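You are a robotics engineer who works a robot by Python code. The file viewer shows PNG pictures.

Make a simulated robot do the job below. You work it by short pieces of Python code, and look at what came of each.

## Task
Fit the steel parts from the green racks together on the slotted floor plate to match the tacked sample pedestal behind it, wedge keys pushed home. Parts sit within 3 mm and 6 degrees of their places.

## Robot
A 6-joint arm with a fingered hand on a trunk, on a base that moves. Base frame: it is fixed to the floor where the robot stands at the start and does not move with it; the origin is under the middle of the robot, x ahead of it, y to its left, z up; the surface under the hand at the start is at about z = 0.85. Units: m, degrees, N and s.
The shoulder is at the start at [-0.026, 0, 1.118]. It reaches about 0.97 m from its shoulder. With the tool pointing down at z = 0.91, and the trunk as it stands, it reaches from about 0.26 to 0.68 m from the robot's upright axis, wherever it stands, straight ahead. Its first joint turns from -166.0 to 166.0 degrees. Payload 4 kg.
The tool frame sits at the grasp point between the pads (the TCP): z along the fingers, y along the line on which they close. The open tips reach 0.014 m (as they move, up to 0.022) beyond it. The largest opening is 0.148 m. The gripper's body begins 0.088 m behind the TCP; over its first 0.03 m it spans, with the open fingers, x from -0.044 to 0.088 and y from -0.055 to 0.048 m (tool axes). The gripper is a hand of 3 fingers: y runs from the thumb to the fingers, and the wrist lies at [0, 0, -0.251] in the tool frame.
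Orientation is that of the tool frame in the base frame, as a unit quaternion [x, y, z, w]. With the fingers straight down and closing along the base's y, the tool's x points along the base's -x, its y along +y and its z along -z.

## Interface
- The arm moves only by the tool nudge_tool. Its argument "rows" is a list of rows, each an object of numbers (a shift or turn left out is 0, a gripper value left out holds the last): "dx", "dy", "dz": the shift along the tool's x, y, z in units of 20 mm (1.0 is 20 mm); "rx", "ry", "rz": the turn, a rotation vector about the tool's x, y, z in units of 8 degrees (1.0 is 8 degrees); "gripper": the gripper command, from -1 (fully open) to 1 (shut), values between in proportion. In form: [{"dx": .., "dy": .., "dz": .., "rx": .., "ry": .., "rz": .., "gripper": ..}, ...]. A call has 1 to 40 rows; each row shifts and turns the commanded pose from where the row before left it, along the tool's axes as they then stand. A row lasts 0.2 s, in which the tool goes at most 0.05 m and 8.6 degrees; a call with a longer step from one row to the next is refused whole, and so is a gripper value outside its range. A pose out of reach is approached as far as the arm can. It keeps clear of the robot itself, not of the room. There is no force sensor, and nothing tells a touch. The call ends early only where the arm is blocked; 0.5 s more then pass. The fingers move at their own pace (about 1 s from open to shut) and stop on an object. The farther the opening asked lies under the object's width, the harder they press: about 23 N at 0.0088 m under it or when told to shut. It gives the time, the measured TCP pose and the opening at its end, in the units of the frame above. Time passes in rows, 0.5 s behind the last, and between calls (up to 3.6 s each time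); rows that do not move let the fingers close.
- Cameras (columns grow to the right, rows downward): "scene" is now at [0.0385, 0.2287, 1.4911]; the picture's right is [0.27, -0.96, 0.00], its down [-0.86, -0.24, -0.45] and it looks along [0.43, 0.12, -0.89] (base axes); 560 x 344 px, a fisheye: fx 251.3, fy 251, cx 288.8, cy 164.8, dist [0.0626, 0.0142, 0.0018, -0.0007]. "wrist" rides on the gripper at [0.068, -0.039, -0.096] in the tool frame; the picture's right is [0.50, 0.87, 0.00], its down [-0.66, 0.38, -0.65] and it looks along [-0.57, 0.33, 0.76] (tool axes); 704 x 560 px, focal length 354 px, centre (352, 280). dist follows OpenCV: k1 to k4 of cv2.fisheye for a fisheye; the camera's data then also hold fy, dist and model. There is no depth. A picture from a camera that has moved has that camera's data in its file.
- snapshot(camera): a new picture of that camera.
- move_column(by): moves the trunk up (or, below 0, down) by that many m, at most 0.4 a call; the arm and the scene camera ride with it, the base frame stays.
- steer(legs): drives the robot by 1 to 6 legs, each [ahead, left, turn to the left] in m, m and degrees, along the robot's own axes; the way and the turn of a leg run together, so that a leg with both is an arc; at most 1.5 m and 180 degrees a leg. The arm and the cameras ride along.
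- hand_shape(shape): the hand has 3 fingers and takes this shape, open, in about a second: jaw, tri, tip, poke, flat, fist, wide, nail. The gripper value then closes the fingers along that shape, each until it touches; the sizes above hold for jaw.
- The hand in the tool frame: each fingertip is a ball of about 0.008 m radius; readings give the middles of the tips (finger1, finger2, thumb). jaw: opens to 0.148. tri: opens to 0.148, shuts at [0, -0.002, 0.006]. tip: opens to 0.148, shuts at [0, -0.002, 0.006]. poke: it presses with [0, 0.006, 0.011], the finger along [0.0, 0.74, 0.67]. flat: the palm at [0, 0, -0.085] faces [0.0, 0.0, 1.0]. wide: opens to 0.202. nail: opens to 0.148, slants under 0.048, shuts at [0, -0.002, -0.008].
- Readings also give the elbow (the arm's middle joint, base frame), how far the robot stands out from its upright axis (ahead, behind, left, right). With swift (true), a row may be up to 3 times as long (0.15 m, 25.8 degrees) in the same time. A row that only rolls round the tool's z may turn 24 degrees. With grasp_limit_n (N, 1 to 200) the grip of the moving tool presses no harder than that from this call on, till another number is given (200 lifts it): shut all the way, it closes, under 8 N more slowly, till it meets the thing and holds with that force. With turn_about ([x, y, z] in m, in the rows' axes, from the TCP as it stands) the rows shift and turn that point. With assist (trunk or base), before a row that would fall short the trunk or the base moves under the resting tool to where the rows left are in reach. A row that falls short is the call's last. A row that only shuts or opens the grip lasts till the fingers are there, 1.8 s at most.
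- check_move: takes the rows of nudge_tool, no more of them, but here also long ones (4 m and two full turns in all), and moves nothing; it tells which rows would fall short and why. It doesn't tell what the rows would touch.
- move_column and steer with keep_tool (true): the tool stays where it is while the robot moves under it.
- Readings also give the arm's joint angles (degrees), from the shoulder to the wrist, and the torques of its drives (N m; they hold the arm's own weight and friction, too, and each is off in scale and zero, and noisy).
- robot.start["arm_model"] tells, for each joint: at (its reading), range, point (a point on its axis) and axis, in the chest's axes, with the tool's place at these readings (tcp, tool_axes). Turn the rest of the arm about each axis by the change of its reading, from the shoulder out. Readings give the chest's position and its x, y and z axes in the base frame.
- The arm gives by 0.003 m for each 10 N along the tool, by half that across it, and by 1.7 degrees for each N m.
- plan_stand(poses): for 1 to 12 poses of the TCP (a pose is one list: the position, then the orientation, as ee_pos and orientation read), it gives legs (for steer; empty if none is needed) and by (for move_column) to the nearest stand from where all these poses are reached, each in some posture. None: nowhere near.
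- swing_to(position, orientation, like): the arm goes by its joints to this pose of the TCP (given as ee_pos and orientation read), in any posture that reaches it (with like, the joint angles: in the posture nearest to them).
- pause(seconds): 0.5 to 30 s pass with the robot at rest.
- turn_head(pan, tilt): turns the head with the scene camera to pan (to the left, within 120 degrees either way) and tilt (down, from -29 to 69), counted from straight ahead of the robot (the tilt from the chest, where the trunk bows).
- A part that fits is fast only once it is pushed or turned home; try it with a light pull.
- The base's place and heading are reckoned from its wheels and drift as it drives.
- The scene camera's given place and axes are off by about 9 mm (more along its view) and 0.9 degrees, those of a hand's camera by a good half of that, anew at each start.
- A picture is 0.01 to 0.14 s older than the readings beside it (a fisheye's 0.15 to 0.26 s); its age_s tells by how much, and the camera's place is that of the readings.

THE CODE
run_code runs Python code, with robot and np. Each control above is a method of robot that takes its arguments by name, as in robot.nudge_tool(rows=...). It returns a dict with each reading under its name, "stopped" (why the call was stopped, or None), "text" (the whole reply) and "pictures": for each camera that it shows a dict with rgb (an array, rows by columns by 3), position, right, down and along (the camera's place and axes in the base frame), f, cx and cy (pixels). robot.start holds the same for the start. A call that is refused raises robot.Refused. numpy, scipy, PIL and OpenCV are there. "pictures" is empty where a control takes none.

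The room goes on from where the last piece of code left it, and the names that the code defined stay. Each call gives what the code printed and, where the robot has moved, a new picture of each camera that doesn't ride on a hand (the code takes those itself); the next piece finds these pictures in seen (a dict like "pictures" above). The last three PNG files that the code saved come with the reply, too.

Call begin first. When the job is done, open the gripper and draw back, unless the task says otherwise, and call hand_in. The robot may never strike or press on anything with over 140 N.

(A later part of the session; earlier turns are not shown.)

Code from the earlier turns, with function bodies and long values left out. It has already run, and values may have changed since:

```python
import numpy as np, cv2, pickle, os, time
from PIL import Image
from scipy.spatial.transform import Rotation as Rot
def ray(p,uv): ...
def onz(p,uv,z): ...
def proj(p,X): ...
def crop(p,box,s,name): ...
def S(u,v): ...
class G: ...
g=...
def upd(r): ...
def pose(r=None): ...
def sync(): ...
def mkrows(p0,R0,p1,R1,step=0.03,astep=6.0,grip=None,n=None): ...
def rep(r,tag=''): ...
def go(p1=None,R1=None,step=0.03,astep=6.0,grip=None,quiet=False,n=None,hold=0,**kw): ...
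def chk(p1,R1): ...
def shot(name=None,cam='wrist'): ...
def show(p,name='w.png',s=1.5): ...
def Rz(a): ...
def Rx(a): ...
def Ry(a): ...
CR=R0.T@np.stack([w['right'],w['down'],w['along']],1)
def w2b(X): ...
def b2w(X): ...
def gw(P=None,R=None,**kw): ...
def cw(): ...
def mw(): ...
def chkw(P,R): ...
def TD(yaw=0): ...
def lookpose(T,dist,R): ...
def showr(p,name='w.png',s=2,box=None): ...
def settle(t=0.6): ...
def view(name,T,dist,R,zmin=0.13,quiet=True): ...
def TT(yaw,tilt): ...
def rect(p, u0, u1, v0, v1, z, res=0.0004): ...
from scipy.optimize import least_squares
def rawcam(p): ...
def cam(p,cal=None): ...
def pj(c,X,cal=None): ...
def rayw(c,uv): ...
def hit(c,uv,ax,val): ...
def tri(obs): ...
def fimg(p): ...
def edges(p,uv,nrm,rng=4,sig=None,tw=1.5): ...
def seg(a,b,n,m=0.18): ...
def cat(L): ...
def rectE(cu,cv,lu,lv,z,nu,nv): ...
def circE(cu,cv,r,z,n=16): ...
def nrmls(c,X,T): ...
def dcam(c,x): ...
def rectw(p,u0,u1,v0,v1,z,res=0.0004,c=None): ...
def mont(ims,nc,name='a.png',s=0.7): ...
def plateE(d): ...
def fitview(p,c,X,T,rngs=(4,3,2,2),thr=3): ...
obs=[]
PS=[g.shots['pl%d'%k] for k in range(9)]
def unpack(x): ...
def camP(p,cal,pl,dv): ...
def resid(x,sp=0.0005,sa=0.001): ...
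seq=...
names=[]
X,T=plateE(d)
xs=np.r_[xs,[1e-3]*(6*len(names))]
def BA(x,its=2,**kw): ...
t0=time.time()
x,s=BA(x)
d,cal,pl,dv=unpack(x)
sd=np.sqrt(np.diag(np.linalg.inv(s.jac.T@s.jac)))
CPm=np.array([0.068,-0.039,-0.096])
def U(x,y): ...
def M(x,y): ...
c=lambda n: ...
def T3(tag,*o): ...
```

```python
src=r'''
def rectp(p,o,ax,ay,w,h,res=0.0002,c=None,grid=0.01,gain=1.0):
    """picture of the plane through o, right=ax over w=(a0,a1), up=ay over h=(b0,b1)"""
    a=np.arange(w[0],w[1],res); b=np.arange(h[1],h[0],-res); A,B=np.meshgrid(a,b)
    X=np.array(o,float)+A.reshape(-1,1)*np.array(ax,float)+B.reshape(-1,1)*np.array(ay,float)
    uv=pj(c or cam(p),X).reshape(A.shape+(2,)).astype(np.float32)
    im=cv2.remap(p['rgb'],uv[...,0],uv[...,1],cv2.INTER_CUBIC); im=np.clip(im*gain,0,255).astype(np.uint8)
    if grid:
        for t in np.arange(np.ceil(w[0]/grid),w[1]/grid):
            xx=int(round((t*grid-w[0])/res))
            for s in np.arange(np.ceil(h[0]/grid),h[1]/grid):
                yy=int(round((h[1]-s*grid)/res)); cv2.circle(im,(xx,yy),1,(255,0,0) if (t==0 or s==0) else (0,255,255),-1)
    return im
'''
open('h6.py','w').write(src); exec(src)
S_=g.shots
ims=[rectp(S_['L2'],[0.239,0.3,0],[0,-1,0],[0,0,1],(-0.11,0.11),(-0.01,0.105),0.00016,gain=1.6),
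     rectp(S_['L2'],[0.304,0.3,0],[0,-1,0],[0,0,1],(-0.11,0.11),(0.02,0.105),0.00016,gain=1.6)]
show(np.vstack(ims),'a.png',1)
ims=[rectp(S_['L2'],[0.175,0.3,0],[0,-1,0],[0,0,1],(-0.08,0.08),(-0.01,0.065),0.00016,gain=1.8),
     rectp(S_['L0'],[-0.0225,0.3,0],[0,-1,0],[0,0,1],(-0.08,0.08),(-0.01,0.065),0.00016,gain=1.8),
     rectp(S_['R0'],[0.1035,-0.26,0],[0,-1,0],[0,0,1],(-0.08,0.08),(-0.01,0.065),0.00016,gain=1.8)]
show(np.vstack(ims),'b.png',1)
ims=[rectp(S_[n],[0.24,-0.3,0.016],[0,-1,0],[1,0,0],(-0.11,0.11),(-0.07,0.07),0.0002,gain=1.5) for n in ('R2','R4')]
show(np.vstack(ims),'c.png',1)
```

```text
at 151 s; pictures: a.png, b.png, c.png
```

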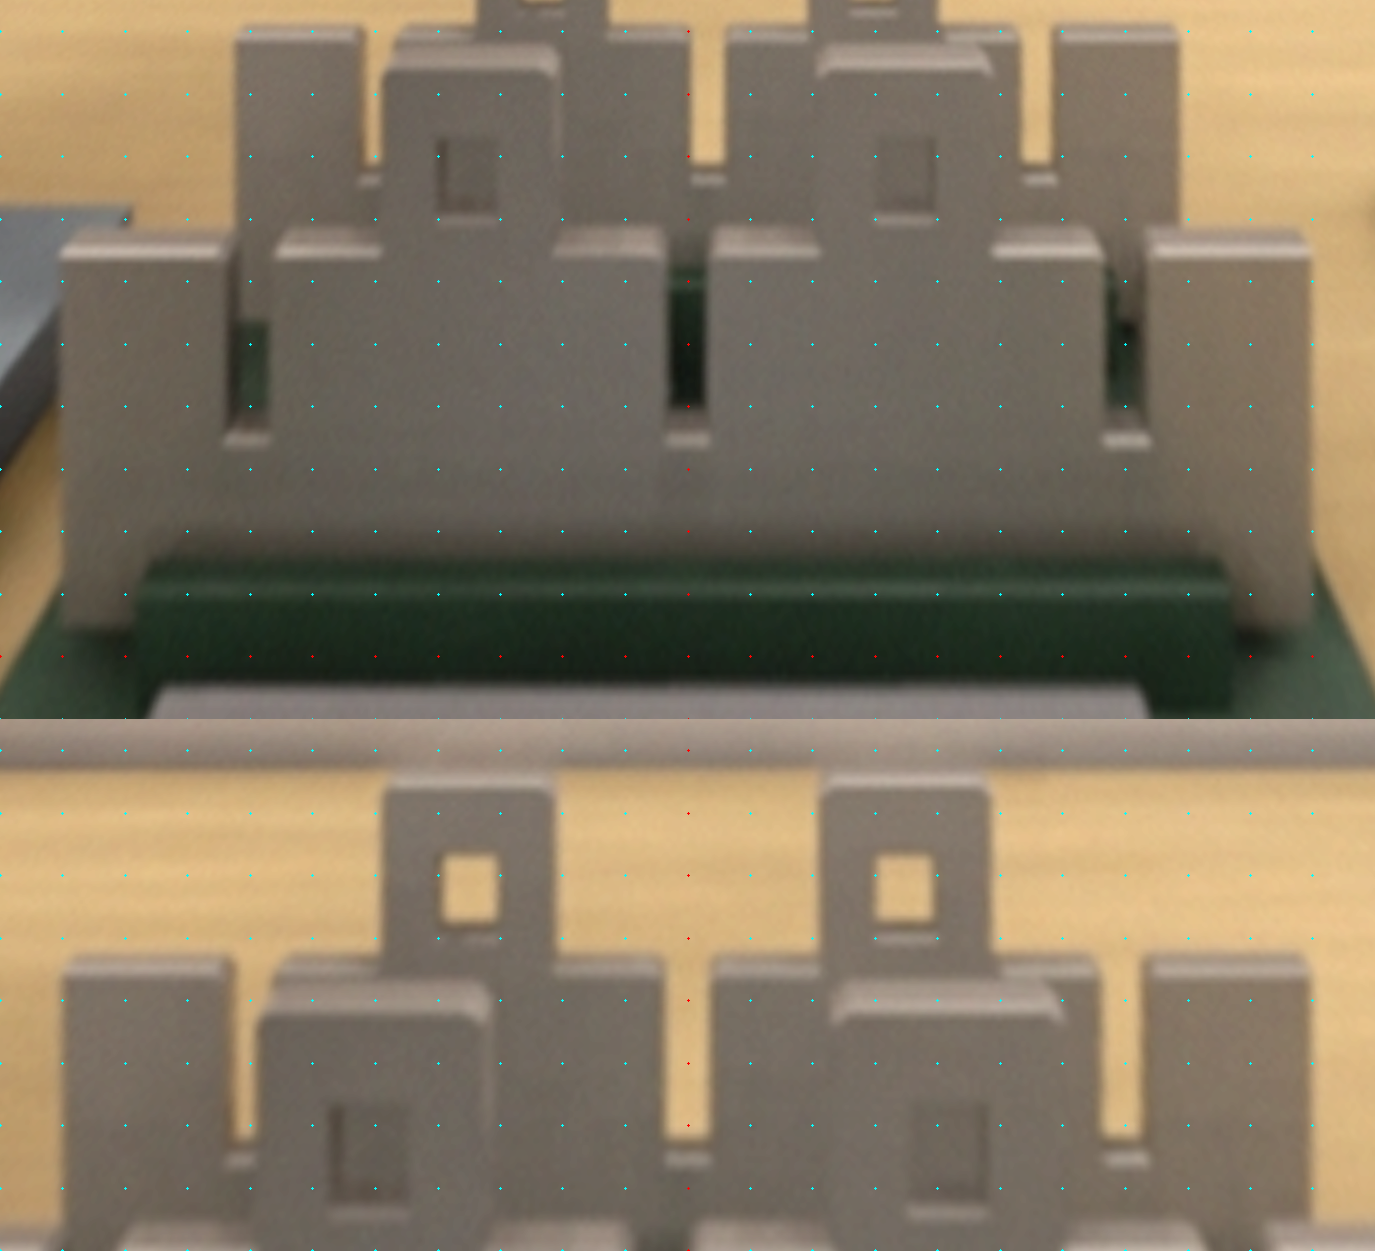

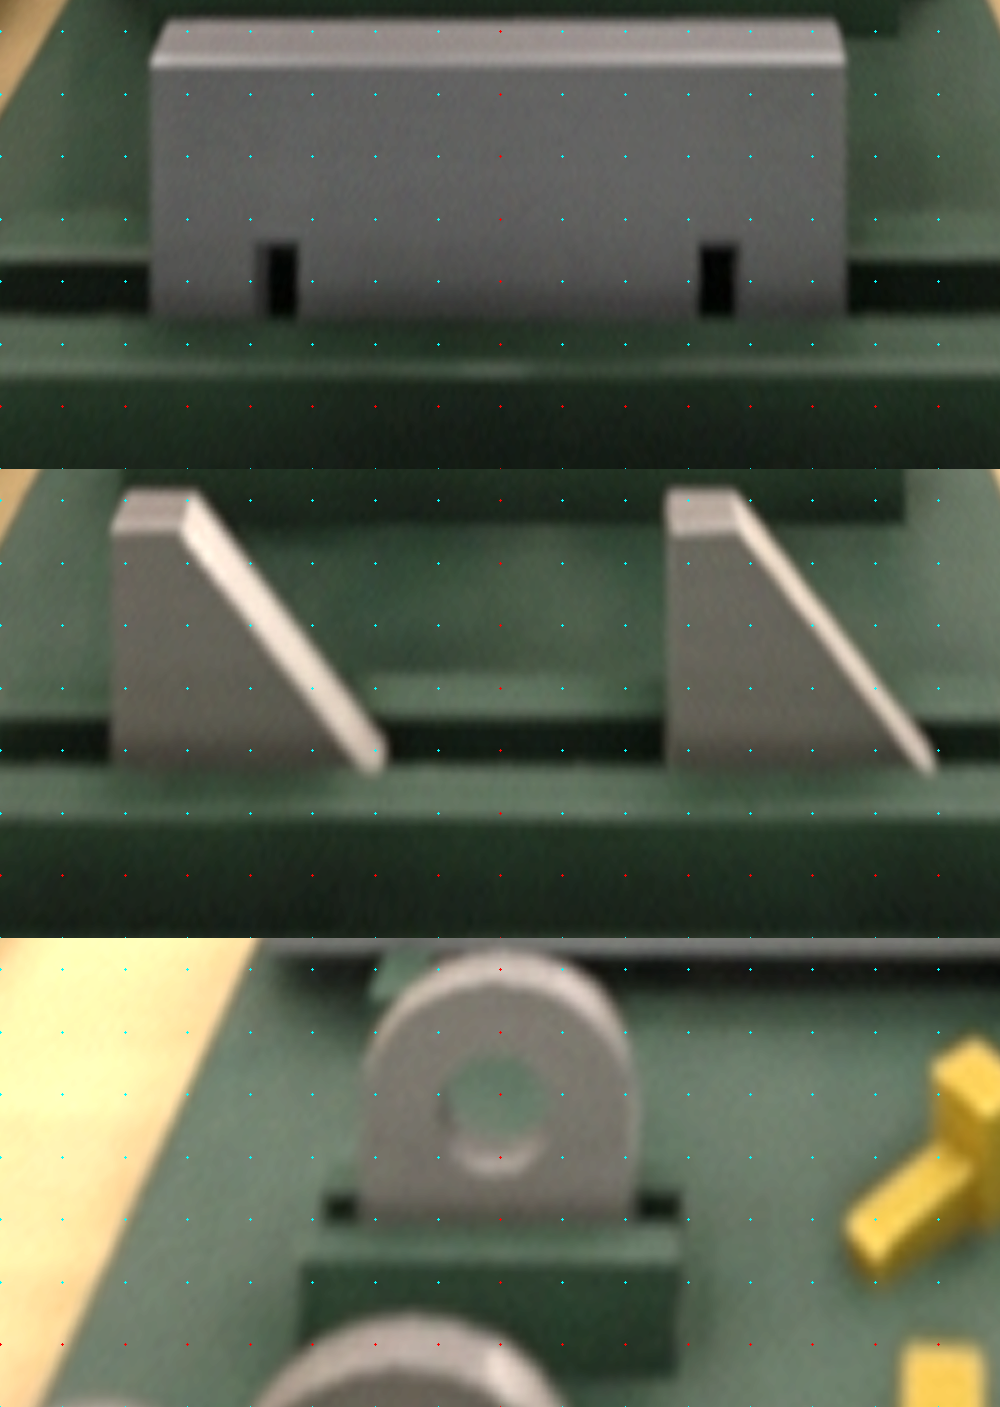

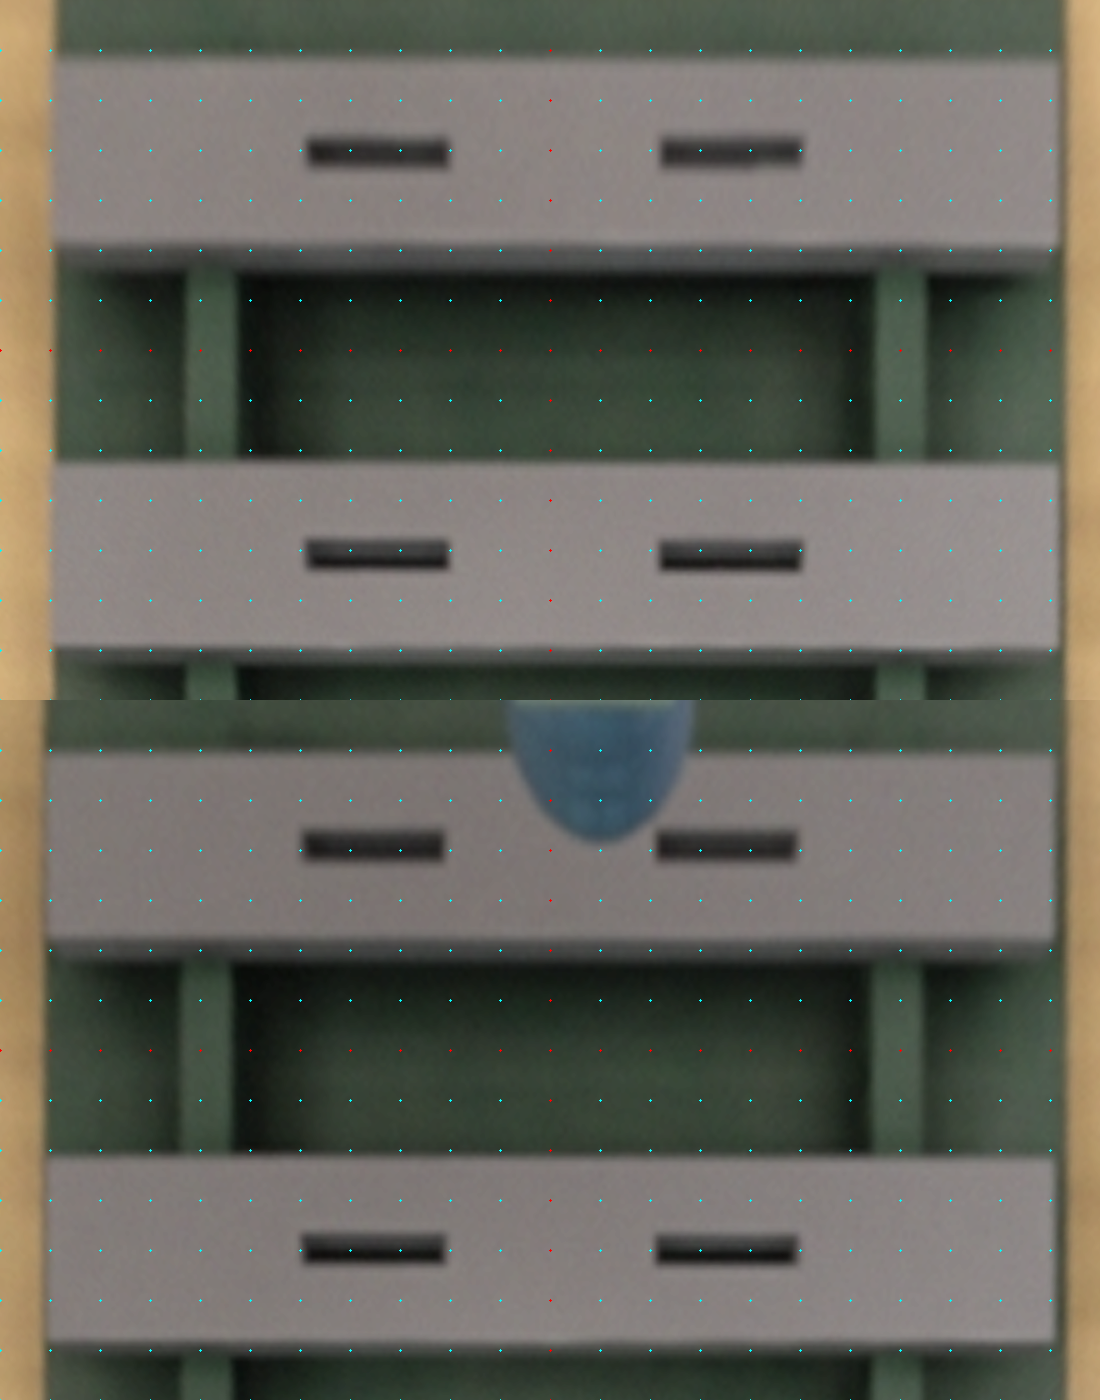

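```python
src=r'''
mm=1e-3
class Prism:
    """polys in local (x,z), mm; thickness along local y from y0 to y1 (mm)"""
    def __init__(s,polys,t,y0=None,sp=4.0,flat=25):
        s.polys=[np.array(q,float)*mm for q in polys]; s.y0=(-t/2 if y0 is None else y0)*mm; s.y1=s.y0+t*mm; s.sp=sp*mm; s.flat=flat; s._m=None
    def lines(s):
        L=[]
        for q in s.polys:
            n=len(q)
            for i in range(n):
                a,b,z=q[i],q[(i+1)%n],q[i-1]
                for y in (s.y0,s.y1): L.append(([a[0],y,a[1]],[b[0],y,b[1]]))
                d1=(a-z)/np.linalg.norm(a-z); d2=(b-a)/np.linalg.norm(b-a)
                if d1@d2<np.cos(np.radians(s.flat)): L.append(([a[0],s.y0,a[1]],[a[0],s.y1,a[1]]))
        return np.array(L)
    def mask(s):
        if s._m is None:
            s.lo=s.polys[0].min(0)-1e-3; s.hi=s.polys[0].max(0)+1e-3; sz=((s.hi-s.lo)/1e-4).astype(int)+2
            m=np.zeros((sz[1],sz[0]),np.uint8)
            for k,q in enumerate(s.polys): cv2.fillPoly(m,[np.round((q-s.lo)/1e-4).astype(np.int32)],0 if k else 1)
            s._m=cv2.erode(m,np.ones((5,5),np.uint8))
        return s._m
    def blocks(s,X,C):
        m=s.mask(); lo=np.array([s.lo[0],s.y0+2e-4,s.lo[1]]); hi=np.array([s.hi[0],s.y1-2e-4,s.hi[1]])
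        D=C-X; D=np.where(abs(D)<1e-9,1e-9,D); t1=(lo-X)/D; t2=(hi-X)/D
        ta=np.maximum(np.minimum(t1,t2).max(1),0); tb=np.minimum(np.maximum(t1,t2).min(1),1)
        k=np.where(tb>ta)[0]; out=np.zeros(len(X),bool)
        if len(k):
            t=ta[k,None]+(tb-ta)[k,None]*np.linspace(0,1,40)**1.5
            Q=X[k,None,:]+t[...,None]*D[k,None,:]
            ix=np.clip(np.round((Q[...,0]-s.lo[0])/1e-4).astype(int),0,m.shape[1]-1); iz=np.clip(np.round((Q[...,2]-s.lo[1])/1e-4).astype(int),0,m.shape[0]-1)
            out[k]=m[iz,ix].any(1)
        return out
class Shape:
    def __init__(s,prs,cnt=None,sp=4.0,minlen=2.4):
        s.prs=prs; L=np.vstack([q.lines() for q in prs]); s.L=L; ln=np.linalg.norm(L[:,1]-L[:,0],axis=1)
        s.cnt=np.where(ln<minlen*mm,0,np.maximum(1,np.round(ln/(sp*mm)))).astype(int) if cnt is None else cnt
        idx=np.repeat(np.arange(len(L)),s.cnt); fr=np.concatenate([(np.arange(n)+0.5)/max(n,1) for n in s.cnt])
        s.idx=idx; s.X=L[idx,0]+fr[:,None]*(L[idx,1]-L[idx,0]); s.T=(L[idx,1]-L[idx,0])/ln[idx,None]
class Obj:
    def __init__(s,name,shape,p,R): s.name=name; s.shape=shape; s.p=np.array(p,float); s.R=R
    def pts(s): return s.shape.X@s.R.T+s.p, s.shape.T@s.R.T
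    def blocks(s,X,C):
        Xl=(X-s.p)@s.R; Cl=(C-s.p)@s.R; o=np.zeros(len(X),bool)
        for q in s.shape.prs: o|=q.blocks(Xl,Cl)
        return o
def visible(X,c,objs,mask=None):
    Y=(X-c[0])@c[1]; uv=pj(c,X); ok=(Y[:,2]>0.02)&(uv[:,0]>3)&(uv[:,0]<700)&(uv[:,1]>3)&(uv[:,1]<556)
    if mask is not None:
        k=np.where(ok)[0]; ok[k]&=~mask[np.round(uv[k,1]).astype(int),np.round(uv[k,0]).astype(int)]
    for o in objs:
        k=np.where(ok)[0]
        if len(k)==0: break
        ok[k]&=~o.blocks(X[k],c[0])
    return ok
def rc(x0,x1,z0,z1): return [(x0,z0),(x1,z0),(x1,z1),(x0,z1)]
def circ(x,z,r,n=24,a0=0,a1=360,end=False):
    a=np.radians(np.linspace(a0,a1,n,endpoint=end)); return list(zip(x+r*np.cos(a),z+r*np.sin(a)))
def mirror(h): return h+[(-x,z) for x,z in h[::-1]]
def tabpts(c,w,d,ch=1.5): return [(c-w/2,0),(c-w/2,-d+ch),(c-w/2+ch,-d),(c+w/2-ch,-d),(c+w/2,-d+ch),(c+w/2,0)]
def webS(D,cnt=None):
    H=D['H']; sw=D['sw']/2; T=D['T']; tw=D['tw']/2; c=1.5
    h=tabpts(45,D['bw'],D['bd'])+[(D['L'],0),(D['L'],H),(70+sw,H),(70+sw,D['sd']),(70-sw,D['sd']),(70-sw,H),(35+tw,H),(35+tw,T-c),(35+tw-c,T),(35-tw+c,T),(35-tw,T-c),(35-tw,H),(sw,H),(sw,D['sd'])]
    hw=D['hw']/2
    return Shape([Prism([mirror(h),rc(35-hw,35+hw,D['h0'],D['h1']),rc(-35-hw,-35+hw,D['h0'],D['h1'])],D['t'])],cnt)
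def ribS(D,cnt=None):
    sw=D['sw']/2
    h=[(35-sw,0),(35-sw,D['sd']),(35+sw,D['sd']),(35+sw,0),(D['L'],0),(D['L'],D['H'])]
    return Shape([Prism([mirror(h)],D['t'])],cnt)
def gusS(D,cnt=None):
    # origin over the tab's middle; +x away from the web
    h=[(D['x0'],0)]+tabpts(0,D['bw'],D['bd'])+[(D['x1'],0),(D['x1'],D['h1']),(D['x2'],D['H']),(D['x0'],D['H'])]
    return Shape([Prism([h],D['t'])],cnt,sp=2.5)
def lugS(D,cnt=None):
    h=[(-D['r'],0)]+tabpts(0,D['bw'],D['bd'])+[(D['r'],0)]+circ(0,D['hc'],D['r'],17,0,180,True)
    return Shape([Prism([h,circ(0,D['hh'],D['rh'],18)],D['t'])],cnt,sp=2.5)
def capS(D,cnt=None):
    # local y is up (thickness), origin at the underside
    a=D['sl']/2;b=D['sw']/2
    return Shape([Prism([rc(-D['L'],D['L'],-D['W'],D['W']),rc(35-a,35+a,-b,b),rc(-35-a,-35+a,-b,b)],D['t'],0)],cnt)
def pipeS(D,cnt=None):
    return Shape([Prism([circ(0,0,D['ro'],24),circ(0,0,D['ri'],24)],D['H'],0)],cnt,minlen=2.0)
def keyS(D,cnt=None):
    # origin under the head's front face; +x to the tip
    return Shape([Prism([rc(-D['hl'],0,0,D['hh'])],D['hw']),Prism([[(0,0),(D['bl'],0),(D['bl'],D['b1']),(0,D['b0'])]],D['bw'])],cnt,sp=2.0)
def boxS(lx,ly,lz): return Shape([Prism([rc(-lx/2,lx/2,0,lz)],ly)])
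SH=dict(web=webS,rib=ribS,gus=gusS,lug=lugS,cap=capS,pipe=pipeS,key=keyS)
YUP=np.array([[1.,0,0],[0,0,-1],[0,1,0]])
def overlay(p,objs,c=None,occ=None,s=3,box=None,name=None,mask=None,gain=1.3,rot=True,extra=None,sp=0.0005):
    c=c or cam(p); occ=objs if occ is None else occ
    box=box or (0,0,704,560); x0,y0,x1,y1=[int(v) for v in box]
    im=np.array(Image.fromarray(p['rgb']).crop((x0,y0,x1,y1)).resize((int((x1-x0)*s),int((y1-y0)*s)),Image.BICUBIC))
    im=np.clip(im*gain,0,255).astype(np.uint8)
    def dots(X,col):
        X=X[visible(X,c,occ,mask)]
        if len(X)==0: return
        uv=np.round((pj(c,X)-[x0,y0]+0.5)*s-0.5).astype(int)
        k=(uv[:,0]>=0)&(uv[:,0]<im.shape[1]-1)&(uv[:,1]>=0)&(uv[:,1]<im.shape[0]-1)
        im[uv[k,1],uv[k,0]]=col
    for o in objs:
        L=o.shape.L; n=np.maximum(2,(np.linalg.norm(L[:,1]-L[:,0],axis=1)/sp).astype(int))
        X=np.vstack([np.linspace(l[0],l[1],k) for l,k in zip(L,n)])@o.R.T+o.p
        dots(X,getattr(o,'col',(255,0,0)))
    if extra is not None: dots(extra,(0,255,255))
    if rot: im=np.ascontiguousarray(im[::-1,::-1])
    if name: Image.fromarray(im).save(name)
    return im
def polymask(polys):
    m=np.zeros((560,704),np.uint8)
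    for q in polys: cv2.fillPoly(m,[np.array(q,np.int32)],1)
    return m>0
MW=polymask([[(0,80),(40,95),(60,130),(56,190),(72,235),(92,265),(90,295),(130,345),(205,470),(240,560),(0,560)],[(704,150),(684,185),(690,230),(675,255),(678,290),(625,350),(568,465),(540,560),(704,560)],[(342,425),(365,410),(388,425),(395,510),(470,530),(500,560),(230,560),(270,528),(338,510)]])
'''
open('h7.py','w').write(src); exec(src)
DIM=dict(web=dict(L=100,H=60,T=90,tw=28,sw=6.8,sd=30,hw=10,h0=65.5,h1=79.5,bw=29.5,bd=7,t=6),
 rib=dict(L=55.5,H=59,sw=6.8,sd=30,t=6),gus=dict(x0=-17,x1=26,x2=-5,H=52,h1=8,bw=21.5,bd=7,t=6),
 lug=dict(r=22,hc=32,hh=32,rh=9.3,bw=23.5,bd=7,t=6),cap=dict(L=100.5,W=18.5,sl=28.8,sw=6.6,t=6),pipe=dict(ro=13.3,ri=10.3,H=85),
 key=dict(hl=12,hw=14,hh=22,bl=26,bw=9,b0=10,b1=7))
SHP={k:SH[k](DIM[k]) for k in DIM}
O={}
def add(n,kind,p,R): O[n]=Obj(n,SHP[kind],np.array(p)*mm,R); O[n].kind=kind
add('webA','web',[242,300,3.5],Rz(-90)); add('webB','web',[307,300,3.5],Rz(-90))
for i,u in enumerate((45.8,112,177.5)): add('rib%d'%(i+1),'rib',[u,300,-3.5],Rz(-90))
for n,u,v in (('g11',-85,345),('g12',-85,257),('g21',-20,345),('g22',-20,257)): add(n,'gus',[u,v,3.5],Rz(-90))
add('lug1','lug',[36.5,-260,3.5],Rz(-90)); add('lug2','lug',[106.5,-260,3.5],Rz(-90))
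add('cap1','cap',[200,-300,10],Rz(-90)@YUP); add('cap2','cap',[280,-300,10],Rz(-90)@YUP)
add('pipe1','pipe',[-75.6,-244.3,-3.5],YUP); add('pipe2','pipe',[-11.7,-236.1,-3.5],YUP)
for n,u,v,a in (('key1',-67.3,-325,172),('key2',16.3,-363.9,135),('key3',73.7,-329.1,-92),('key4',134.7,-341,132)):
    add(n,'key',np.array([u,v,-3.5])+Rz(a)@[6,0,0],Rz(a))
F={}
for i,u in enumerate((-85,-20,45.8,112,177.5,242,307)):
    for s_ in (-1,1): F['bar%d%d'%(i,s_)]=Obj('bar',boxS(168,6,20),np.array([u+s_*6.7,300,-3.5])*mm,Rz(-90))
for i,u in enumerate((36.5,106.5)):
    for s_ in (-1,1): F['lbar%d%d'%(i,s_)]=Obj('bar',boxS(56,6,20),np.array([u+s_*6.7,-260,-3.5])*mm,Rz(-90))
for s_ in (-1,1): F['bear%d'%s_]=Obj('bear',boxS(150,10,13.5),np.array([240,-300+s_*69,-3.5])*mm,np.eye(3))
for f in F.values(): f.col=(0,255,0)
ALL=lambda:list(O.values())+list(F.values())
overlay(S_['L6'],ALL(),s=2.2,name='a.png',mask=MW); overlay(S_['R1'],ALL(),s=3,box=(180,60,620,440),name='b.png',mask=MW);overlay(S_['L0'],ALL(),s=3,box=(200,100,600,440),name='c.png',mask=MW);
```

```text
at 151 s; pictures: a.png, b.png, c.png
```

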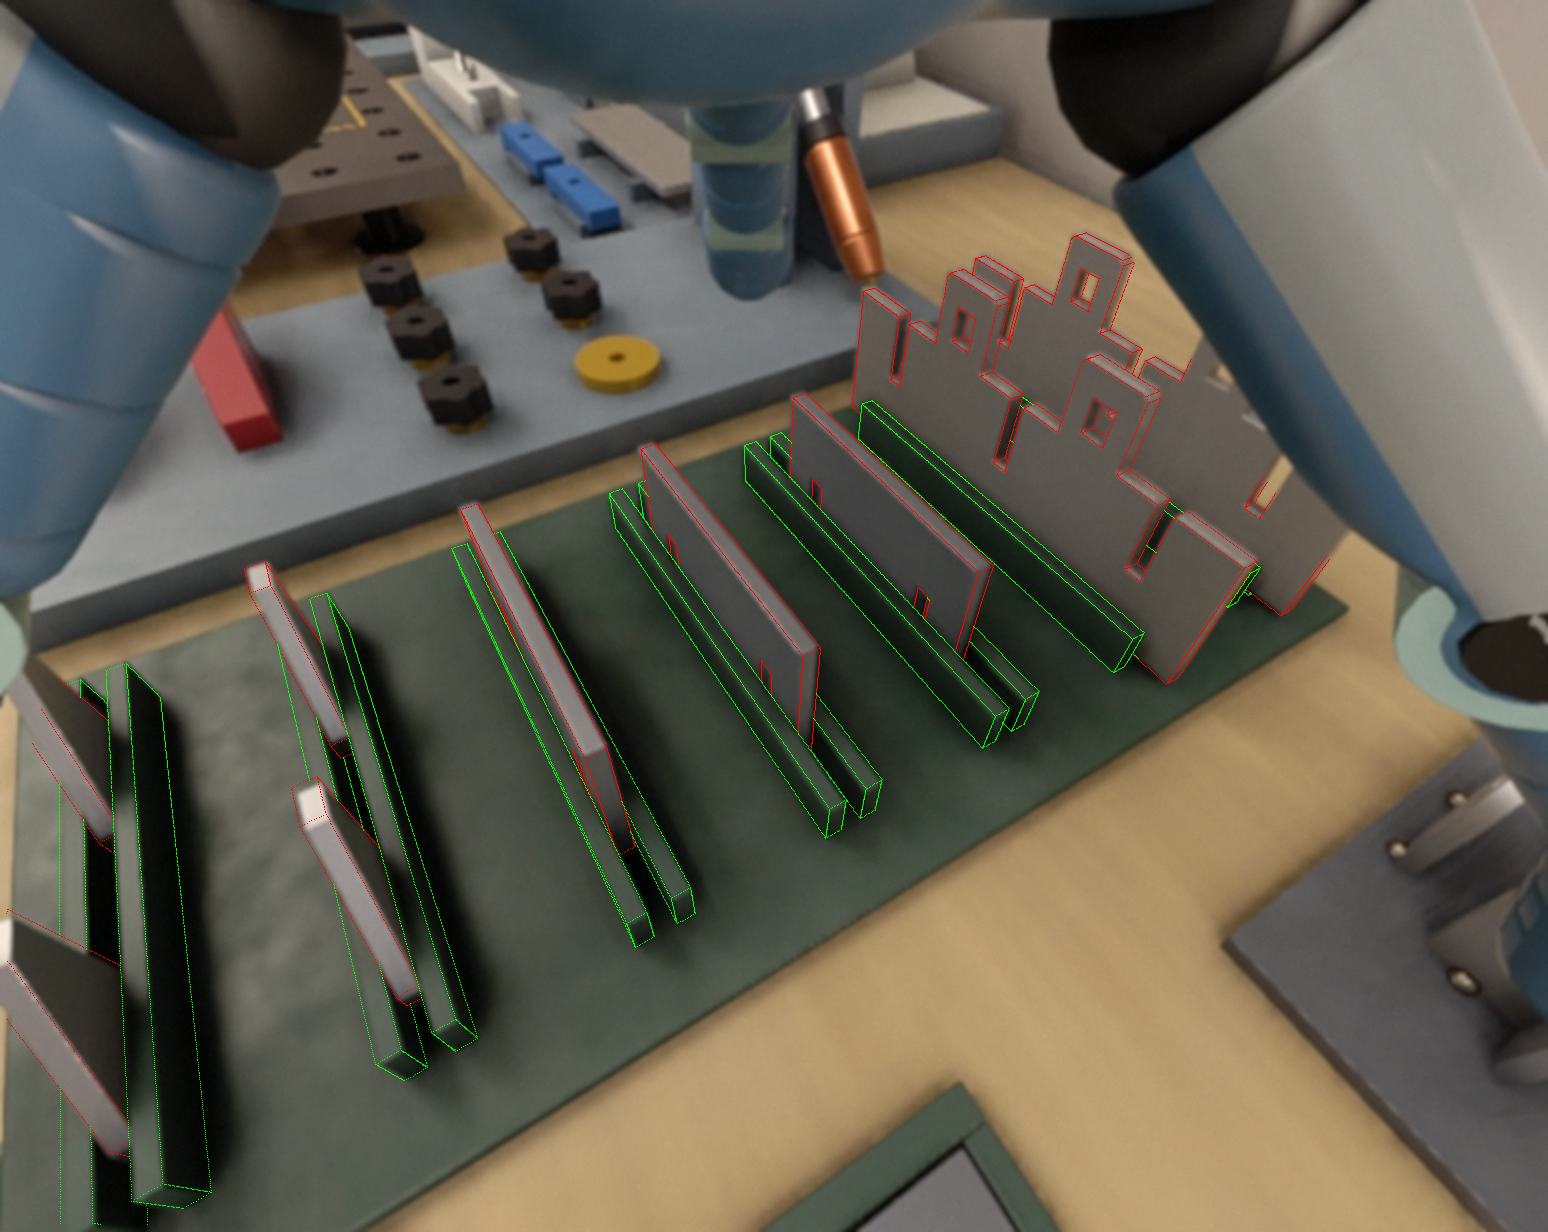

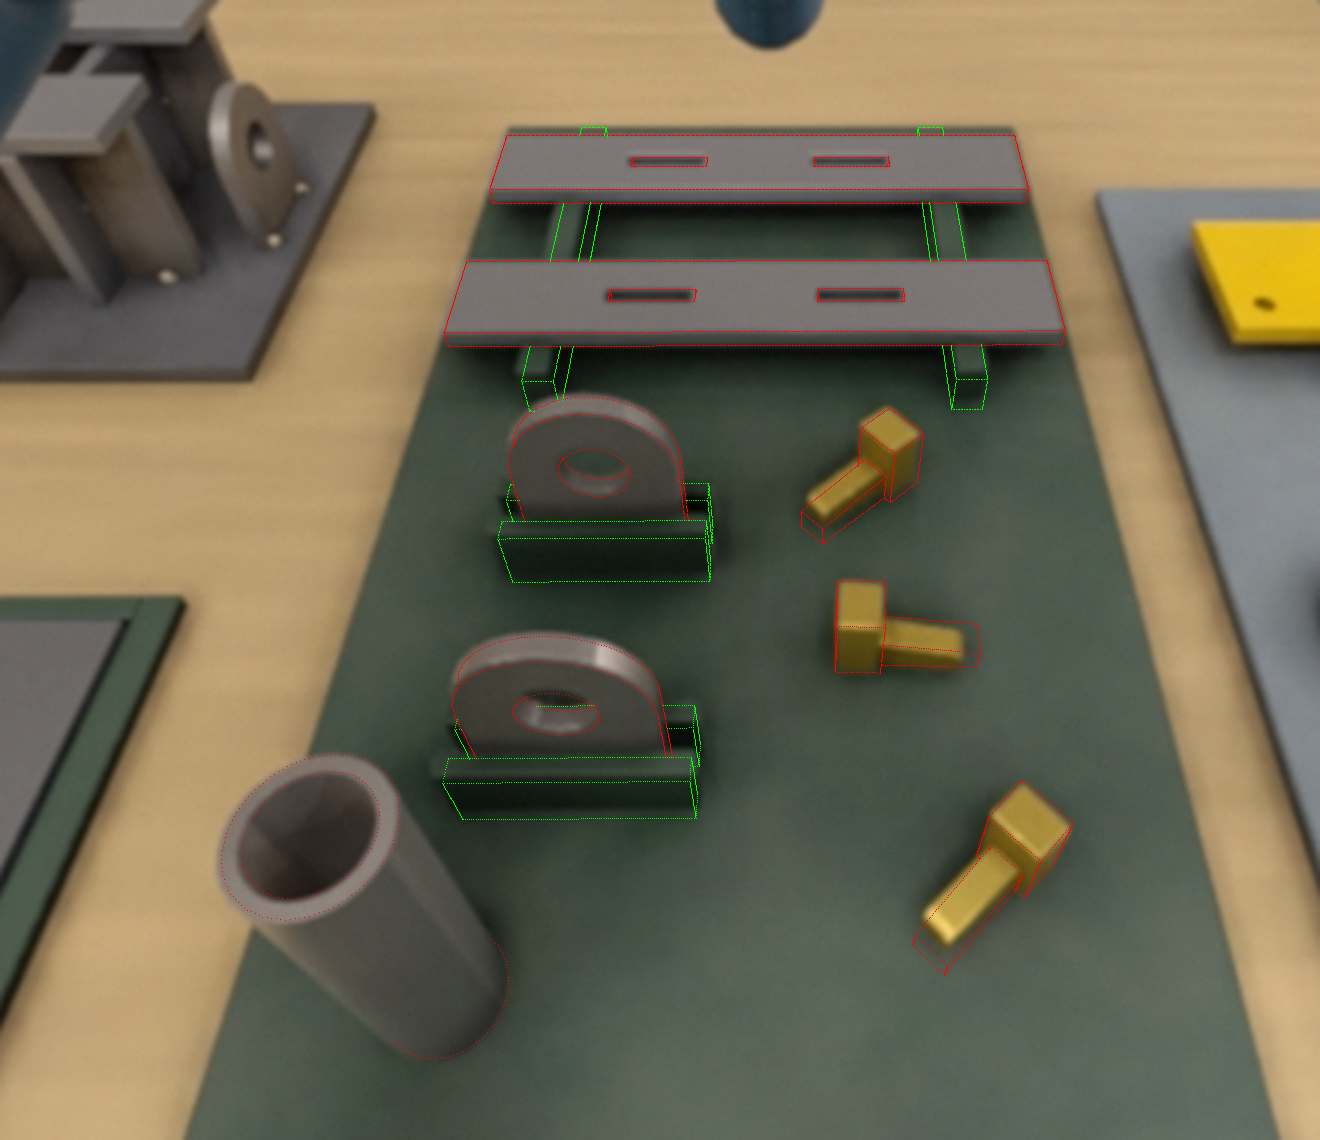

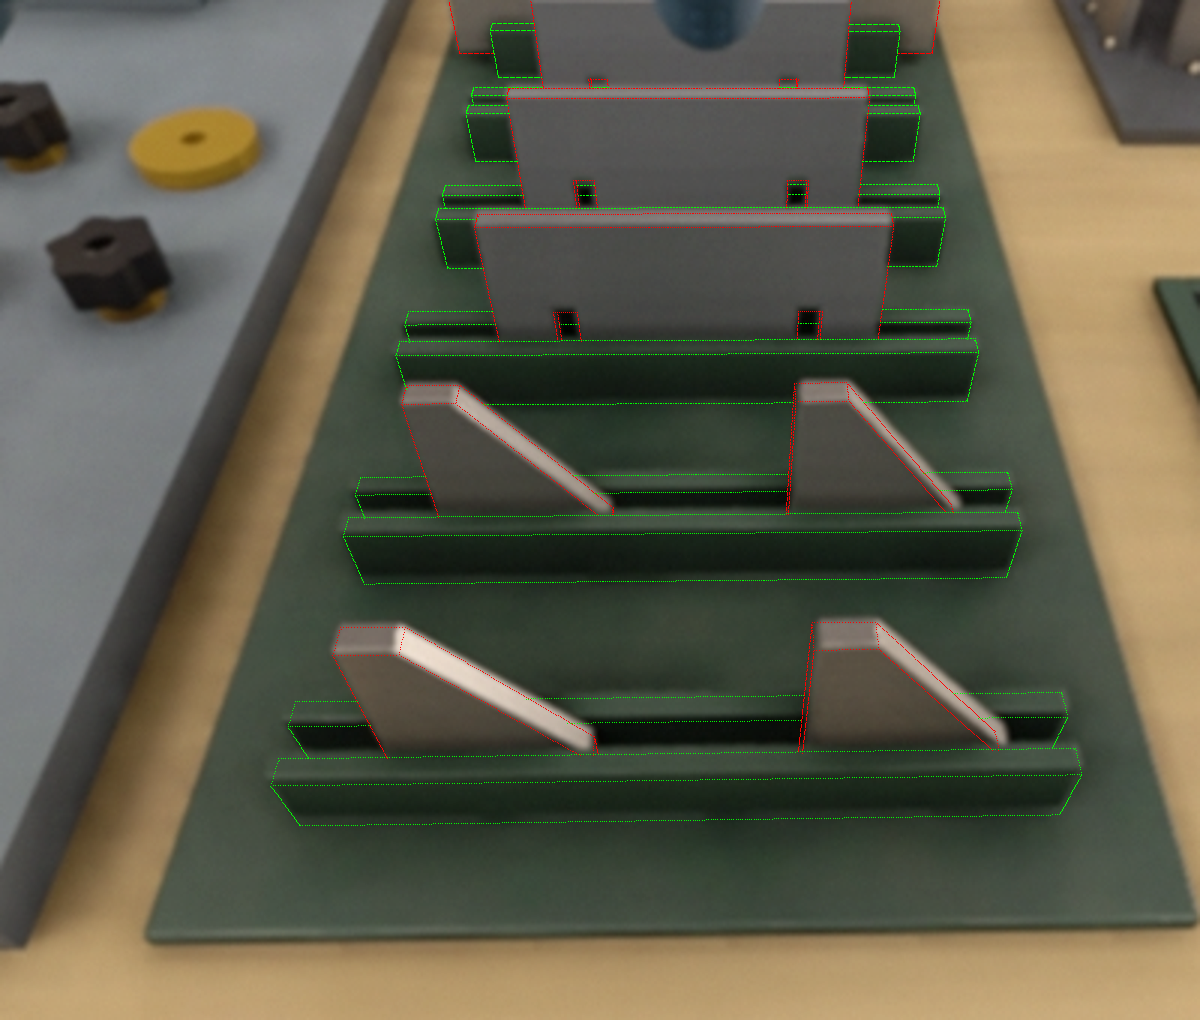

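```python
src=r'''
def dpj(c,X,n):
    e=1e-5; u0=pj(c,X)
    return np.stack([((pj(c,X+e*np.eye(3)[k])-u0)*n).sum(1)/e for k in range(3)],1)
def measure(p,c,o,occ,rng,mask,thr=2.5):
    X,T=o.pts(); k=np.where(visible(X,c,occ,mask))[0]
    if hasattr(o,'use'): k=k[o.use[k]]
    if len(k)==0: return k,None,None,None,None
    uv,n=nrmls(c,X[k],T[k]); off,st=edges(p,uv,n,rng,tw=1.2); ok=st>thr
    return k[ok],uv[ok],n[ok],off[ok],st[ok]
def mfit(views,objs,occ,dims=(),rngs=(4,3,2,2,2),camsig=(0.0007,0.0009),sig=None,mask=MW,verbose=True,store=True,px=0.5,fixed=()):
    """objs are fitted (prior sig: 6 numbers per object, round their start pose); fixed are measured only"""
    cs0=[cam(p,g.cal) if not p.get('keep') else cam(p) for p in views]; cs=[cam(p) for p in views]
    o0=[(o.p.copy(),o.R.copy()) for o in objs]; nv=len(views); no=len(objs); N=6*nv+6*no+len(dims)
    for rng in rngs:
        dX={}
        for j,(kind,key) in enumerate(dims):
            D=dict(DIM[kind]); D[key]+=0.01; dX[j]=(SH[kind](D,SHP[kind].cnt).X-SHP[kind].X)/0.01
        Js=[];rs=[];ws=[];who=[]
        for i,p in enumerate(views):
            c=cs[i]
            for j,o in enumerate(list(objs)+list(fixed)):
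                k,uv,n,off,st=measure(p,c,o,occ,rng,p.get('mask',mask))
                if len(k)==0: continue
                X=o.pts()[0][k]; A=dpj(c,X,n); J=np.zeros((len(k),N),np.float64)
                J[:,6*i:6*i+3]=-A; J[:,6*i+3:6*i+6]=-np.cross(X-c[0],A)
                if j<no: b=6*nv+6*j; J[:,b:b+3]=A; J[:,b+3:b+6]=np.cross(X-o.p,A)
                for m,(kind,key) in enumerate(dims):
                    if getattr(o,'kind',None)==kind: J[:,6*nv+6*no+m]=((dX[m][k]@o.R.T)*A).sum(1)
                Js.append(J); rs.append(off); ws.append(np.minimum(st/10,1)*getattr(o,'wt',1.0)); who.append(np.full(len(k),j))
        J=np.vstack(Js); r=np.concatenate(rs); w0=np.concatenate(ws); who=np.concatenate(who)
        ps=np.zeros(N); pr=np.zeros(N)
        for i in range(nv):
            cg=views[i].get('sig',camsig)
            ps[6*i:6*i+6]=[cg[0]]*3+[cg[1]]*3; pr[6*i:6*i+6]=np.r_[cs0[i][0]-cs[i][0],Rot.from_matrix(cs0[i][1]@cs[i][1].T).as_rotvec()]
        for j,o in enumerate(objs):
            b=6*nv+6*j; sg=getattr(o,'sig',None) if sig is None else sig
            sg=(5,5,5,5,5,5) if sg is None else sg
            ps[b:b+6]=np.r_[np.array(sg[:3])*mm,np.radians(sg[3:])]; pr[b:b+6]=np.r_[o0[j][0]-o.p,Rot.from_matrix(o0[j][1]@o.R.T).as_rotvec()]
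        ps[6*nv+6*no:]=2.0
        x=np.zeros(N)
        for sc in (rng*0.6,rng*0.4,rng*0.3,max(0.5,rng*0.22),max(0.45,rng*0.2)):
            e=r-J@x; w=w0/(1+(e/sc)**2)/px**2/2
            H=(J*w[:,None]).T@J+np.diag(1/ps**2); x=np.linalg.solve(H,(J*w[:,None]).T@r+pr/ps**2)
        e=r-J@x
        for i in range(nv): cs[i]=dcam(cs[i],x[6*i:6*i+6])
        for j,o in enumerate(objs):
            b=6*nv+6*j; o.p,o.R=dcam((o.p,o.R),x[b:b+6])
        kinds=set()
        for m,(kind,key) in enumerate(dims): DIM[kind][key]+=x[6*nv+6*no+m]; kinds.add(kind)
        for kind in kinds:
            SHP[kind]=SH[kind](DIM[kind],SHP[kind].cnt)
            for o in list(occ)+list(objs):
                if getattr(o,'kind',None)==kind: o.shape=SHP[kind]
    sd=np.sqrt(np.diag(np.linalg.inv(H)))
    if store:
        for p,c in zip(views,cs): p['fix']=c
    for j,o in enumerate(objs): o.sd=sd[6*nv+6*j:6*nv+6*j+6]; o.res=(int((who==j).sum()),float(np.median(abs(e[who==j]))) if (who==j).any() else 0)
    if verbose:
        print('n',len(e),'med',np.median(abs(e)).round(2))
        for j,o in enumerate(objs):
            if o.name in ('bar','bear'): continue
            print(o.name,np.round(o.p*1000,1),'rot',np.round(np.degrees(Rot.from_matrix(o.R@o0[j][1].T).as_rotvec()),1),'sd',np.round(o.sd[:3]*1000,2),np.round(np.degrees(o.sd[3:]),2),o.res[0],round(o.res[1],2))
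        print(' '.join('%s.%s=%.2f(%.2f)'%(k,y,DIM[k][y],sd[6*nv+6*no+m]) for m,(k,y) in enumerate(dims)))
    return cs
def mkplate():
    wu,wv,wl,ww,gu,gv,gl,gw_,lv,ll,lw,pv,pr=g.d*1000; H=[]
    for s in (-1,1):
        for t in (-1,1):
            H.append(rc(s*wu-ww/2,s*wu+ww/2,t*wv-wl/2,t*wv+wl/2)); H.append(rc(s*gu-gl/2,s*gu+gl/2,t*gv-gw_/2,t*gv+gw_/2))
        H.append(rc(-ll/2,ll/2,s*lv-lw/2,s*lv+lw/2)); H.append(circ(0,s*pv,pr,24))
    sh=Shape([Prism([rc(-86,86,-131,131)]+H,8,-8)],sp=3.0)
    o=Obj('plate',sh,[0,0,0],YUP); o.use=(abs(sh.X[:,1])<1e-6)&(abs(sh.X[:,0])<0.085)&(abs(sh.X[:,2])<0.13); o.col=(0,255,0)
    return o
'''
open('h8.py','w').write(src); exec(src)
PLT=mkplate()
LO=[O[n] for n in O if n[0] in 'wrg']; LF=[f for n,f in F.items() if n.startswith('bar')]
for o in LO: o.sig=(3,3,0.3 if o.kind!='rib' else 0.3,1,2,1)
for f in LF: f.sig=(2,2,2,0.3,0.3,0.3); f.wt=0.3
V=[S_[n] for n in ('L0','L1','L2','L3','L5','L6','L7','L8','L9')]
t0=time.time()
mfit(V,LO+LF,ALL()+[PLT],fixed=[PLT],dims=[('web',k) for k in ('L','H','T','tw','sw','sd','hw','h0','h1','t')]+[('rib',k) for k in ('L','H','sw','sd','t')]+[('gus',k) for k in ('x1','x2','H','h1','t')]);print(time.time()-t0)
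for p in V:
    c0=cam(p,g.cal); print(np.round((p['fix'][0]-c0[0])*1000,1),np.round(np.degrees(Rot.from_matrix(p['fix'][1]@c0[1].T).as_rotvec()),2))
```

```text
n 13969 med 0.33
webA [241.2 299.7   4.1] rot [ 0.  -0.4  0. ] sd [0.19 0.13 0.17] [0.05 0.12 0.05] 1721 0.28
webB [306.5 299.7   3.9] rot [ 0.  -0.4  0. ] sd [0.24 0.15 0.18] [0.06 0.18 0.07] 1235 0.32
rib1 [ 44.9 299.8  -3.3] rot [ 0.   0.3 -0. ] sd [0.13 0.13 0.18] [0.09 0.08 0.05] 785 0.19
rib2 [111.1 299.8  -3.5] rot [ 0.1 -0.9  0. ] sd [0.18 0.13 0.18] [0.09 0.15 0.06] 857 0.25
rib3 [176.2 299.7  -3.7] rot [-0.  -0.8  0. ] sd [0.21 0.14 0.18] [0.1  0.18 0.08] 776 0.21
g11 [-84.2 345.    3.6] rot [ 0.3 -0.4 -0.2] sd [0.14 0.21 0.18] [0.24 0.14 0.15] 392 0.22
g12 [-84.7 255.    3.6] rot [0.2 0.3 0.6] sd [0.14 0.17 0.17] [0.2  0.15 0.16] 426 0.31
g21 [-19.5 344.8   3.4] rot [ 0.1 -0.   0.1] sd [0.15 0.18 0.17] [0.2  0.15 0.15] 545 0.24
g22 [-19.6 254.9   3.5] rot [0.1 0.  0. ] sd [0.16 0.14 0.17] [0.15 0.19 0.2 ] 586 0.28
web.L=99.94(0.06) web.H=59.72(0.17) web.T=90.03(0.19) web.tw=27.53(0.10) web.sw=7.12(0.07) web.sd=29.19(0.18) web.hw=9.47(0.17) web.h0=65.54(0.21) web.h1=79.00(0.22) web.t=6.62(0.06) rib.L=55.07(0.04) rib.H=60.11(0.21) rib.sw=6.34(0.10) rib.sd=31.56(0.25) rib.t=6.47(0.03) gus.x1=25.99(0.11) gus.x2=-6.04(0.09) gus.H=51.56(0.21) gus.h1=9.72(0.24) gus.t=6.01(0.03)
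10.905708074569702
[-0.5 -0.8  0.3] [-0.01  0.03  0.03]
[0.  0.1 0.8] [-0.01  0.02  0.  ]
[-1.1 -0.4 -0.2] [ 0.01  0.02 -0.02]
[-0.2  0.3 -0.9] [-0.03  0.01  0.04]
[-0.6  0.4 -2.4] [-0.04 -0.    0.  ]
[-0.2  0.1 -0.2] [-0.01  0.1  -0.09]
[ 0.8 -1.1 -1.1] [-0.01  0.   -0.06]
[ 0.2 -0.7  0.4] [-0.08  0.08  0.  ]
[-1.  -1.1 -0.3] [-0.02 -0.04 -0.08]
at 151 s; pictures: none, as the robot has not moved
```

```python
gw([0,0,0.16],TD(0),step=0.04,astep=8,quiet=True)
gw([0.12,0,0.17],TD(-30),step=0.04,astep=8,quiet=True)
for n,T,d,R in [('smp3',[0.225,0.0,0.07],0.19,TT(-30,20)),('smp4',[0.23,-0.03,0.07],0.19,TT(60,0)),('smp5',[0.23,0.03,0.07],0.19,TT(-120,0)),('smp6',[0.23,0.0,0.07],0.2,TT(-165,0))]:
    p=view(n,T,d,R,zmin=0.112,quiet=False)
ims=[S_[n]['rgb'][::-1,::-1][100:460,130:570] for n in ('smp3','smp4','smp5','smp6') if n in S_]
mont(ims,2,'a.png',1.9)
```

```text
smp3 t155 pos [0.7108 0.2413 0.9868] err mm [ 1.2 -0.2 -0.5] deg [-0.1  0.  -0.2] w 0.2014 
smp4 t159 pos [0.7528 0.1666 0.9753] err mm [ 1.3 -2.1  1. ] deg [0.  0.2 0.2] w 0.2014 
smp5 t165 pos [0.7331 0.3185 0.9751] err mm [ 1.  -1.7  0.8] deg [-0.1 -0.1 -0.4] w 0.2014 
smp6 t168 pos [0.7756 0.2854 0.9827] err mm [ 0.9 -0.5  0.8] deg [ 0.  -0.2 -0.2] w 0.2014
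at 168 s; pictures: scene, a.png
```

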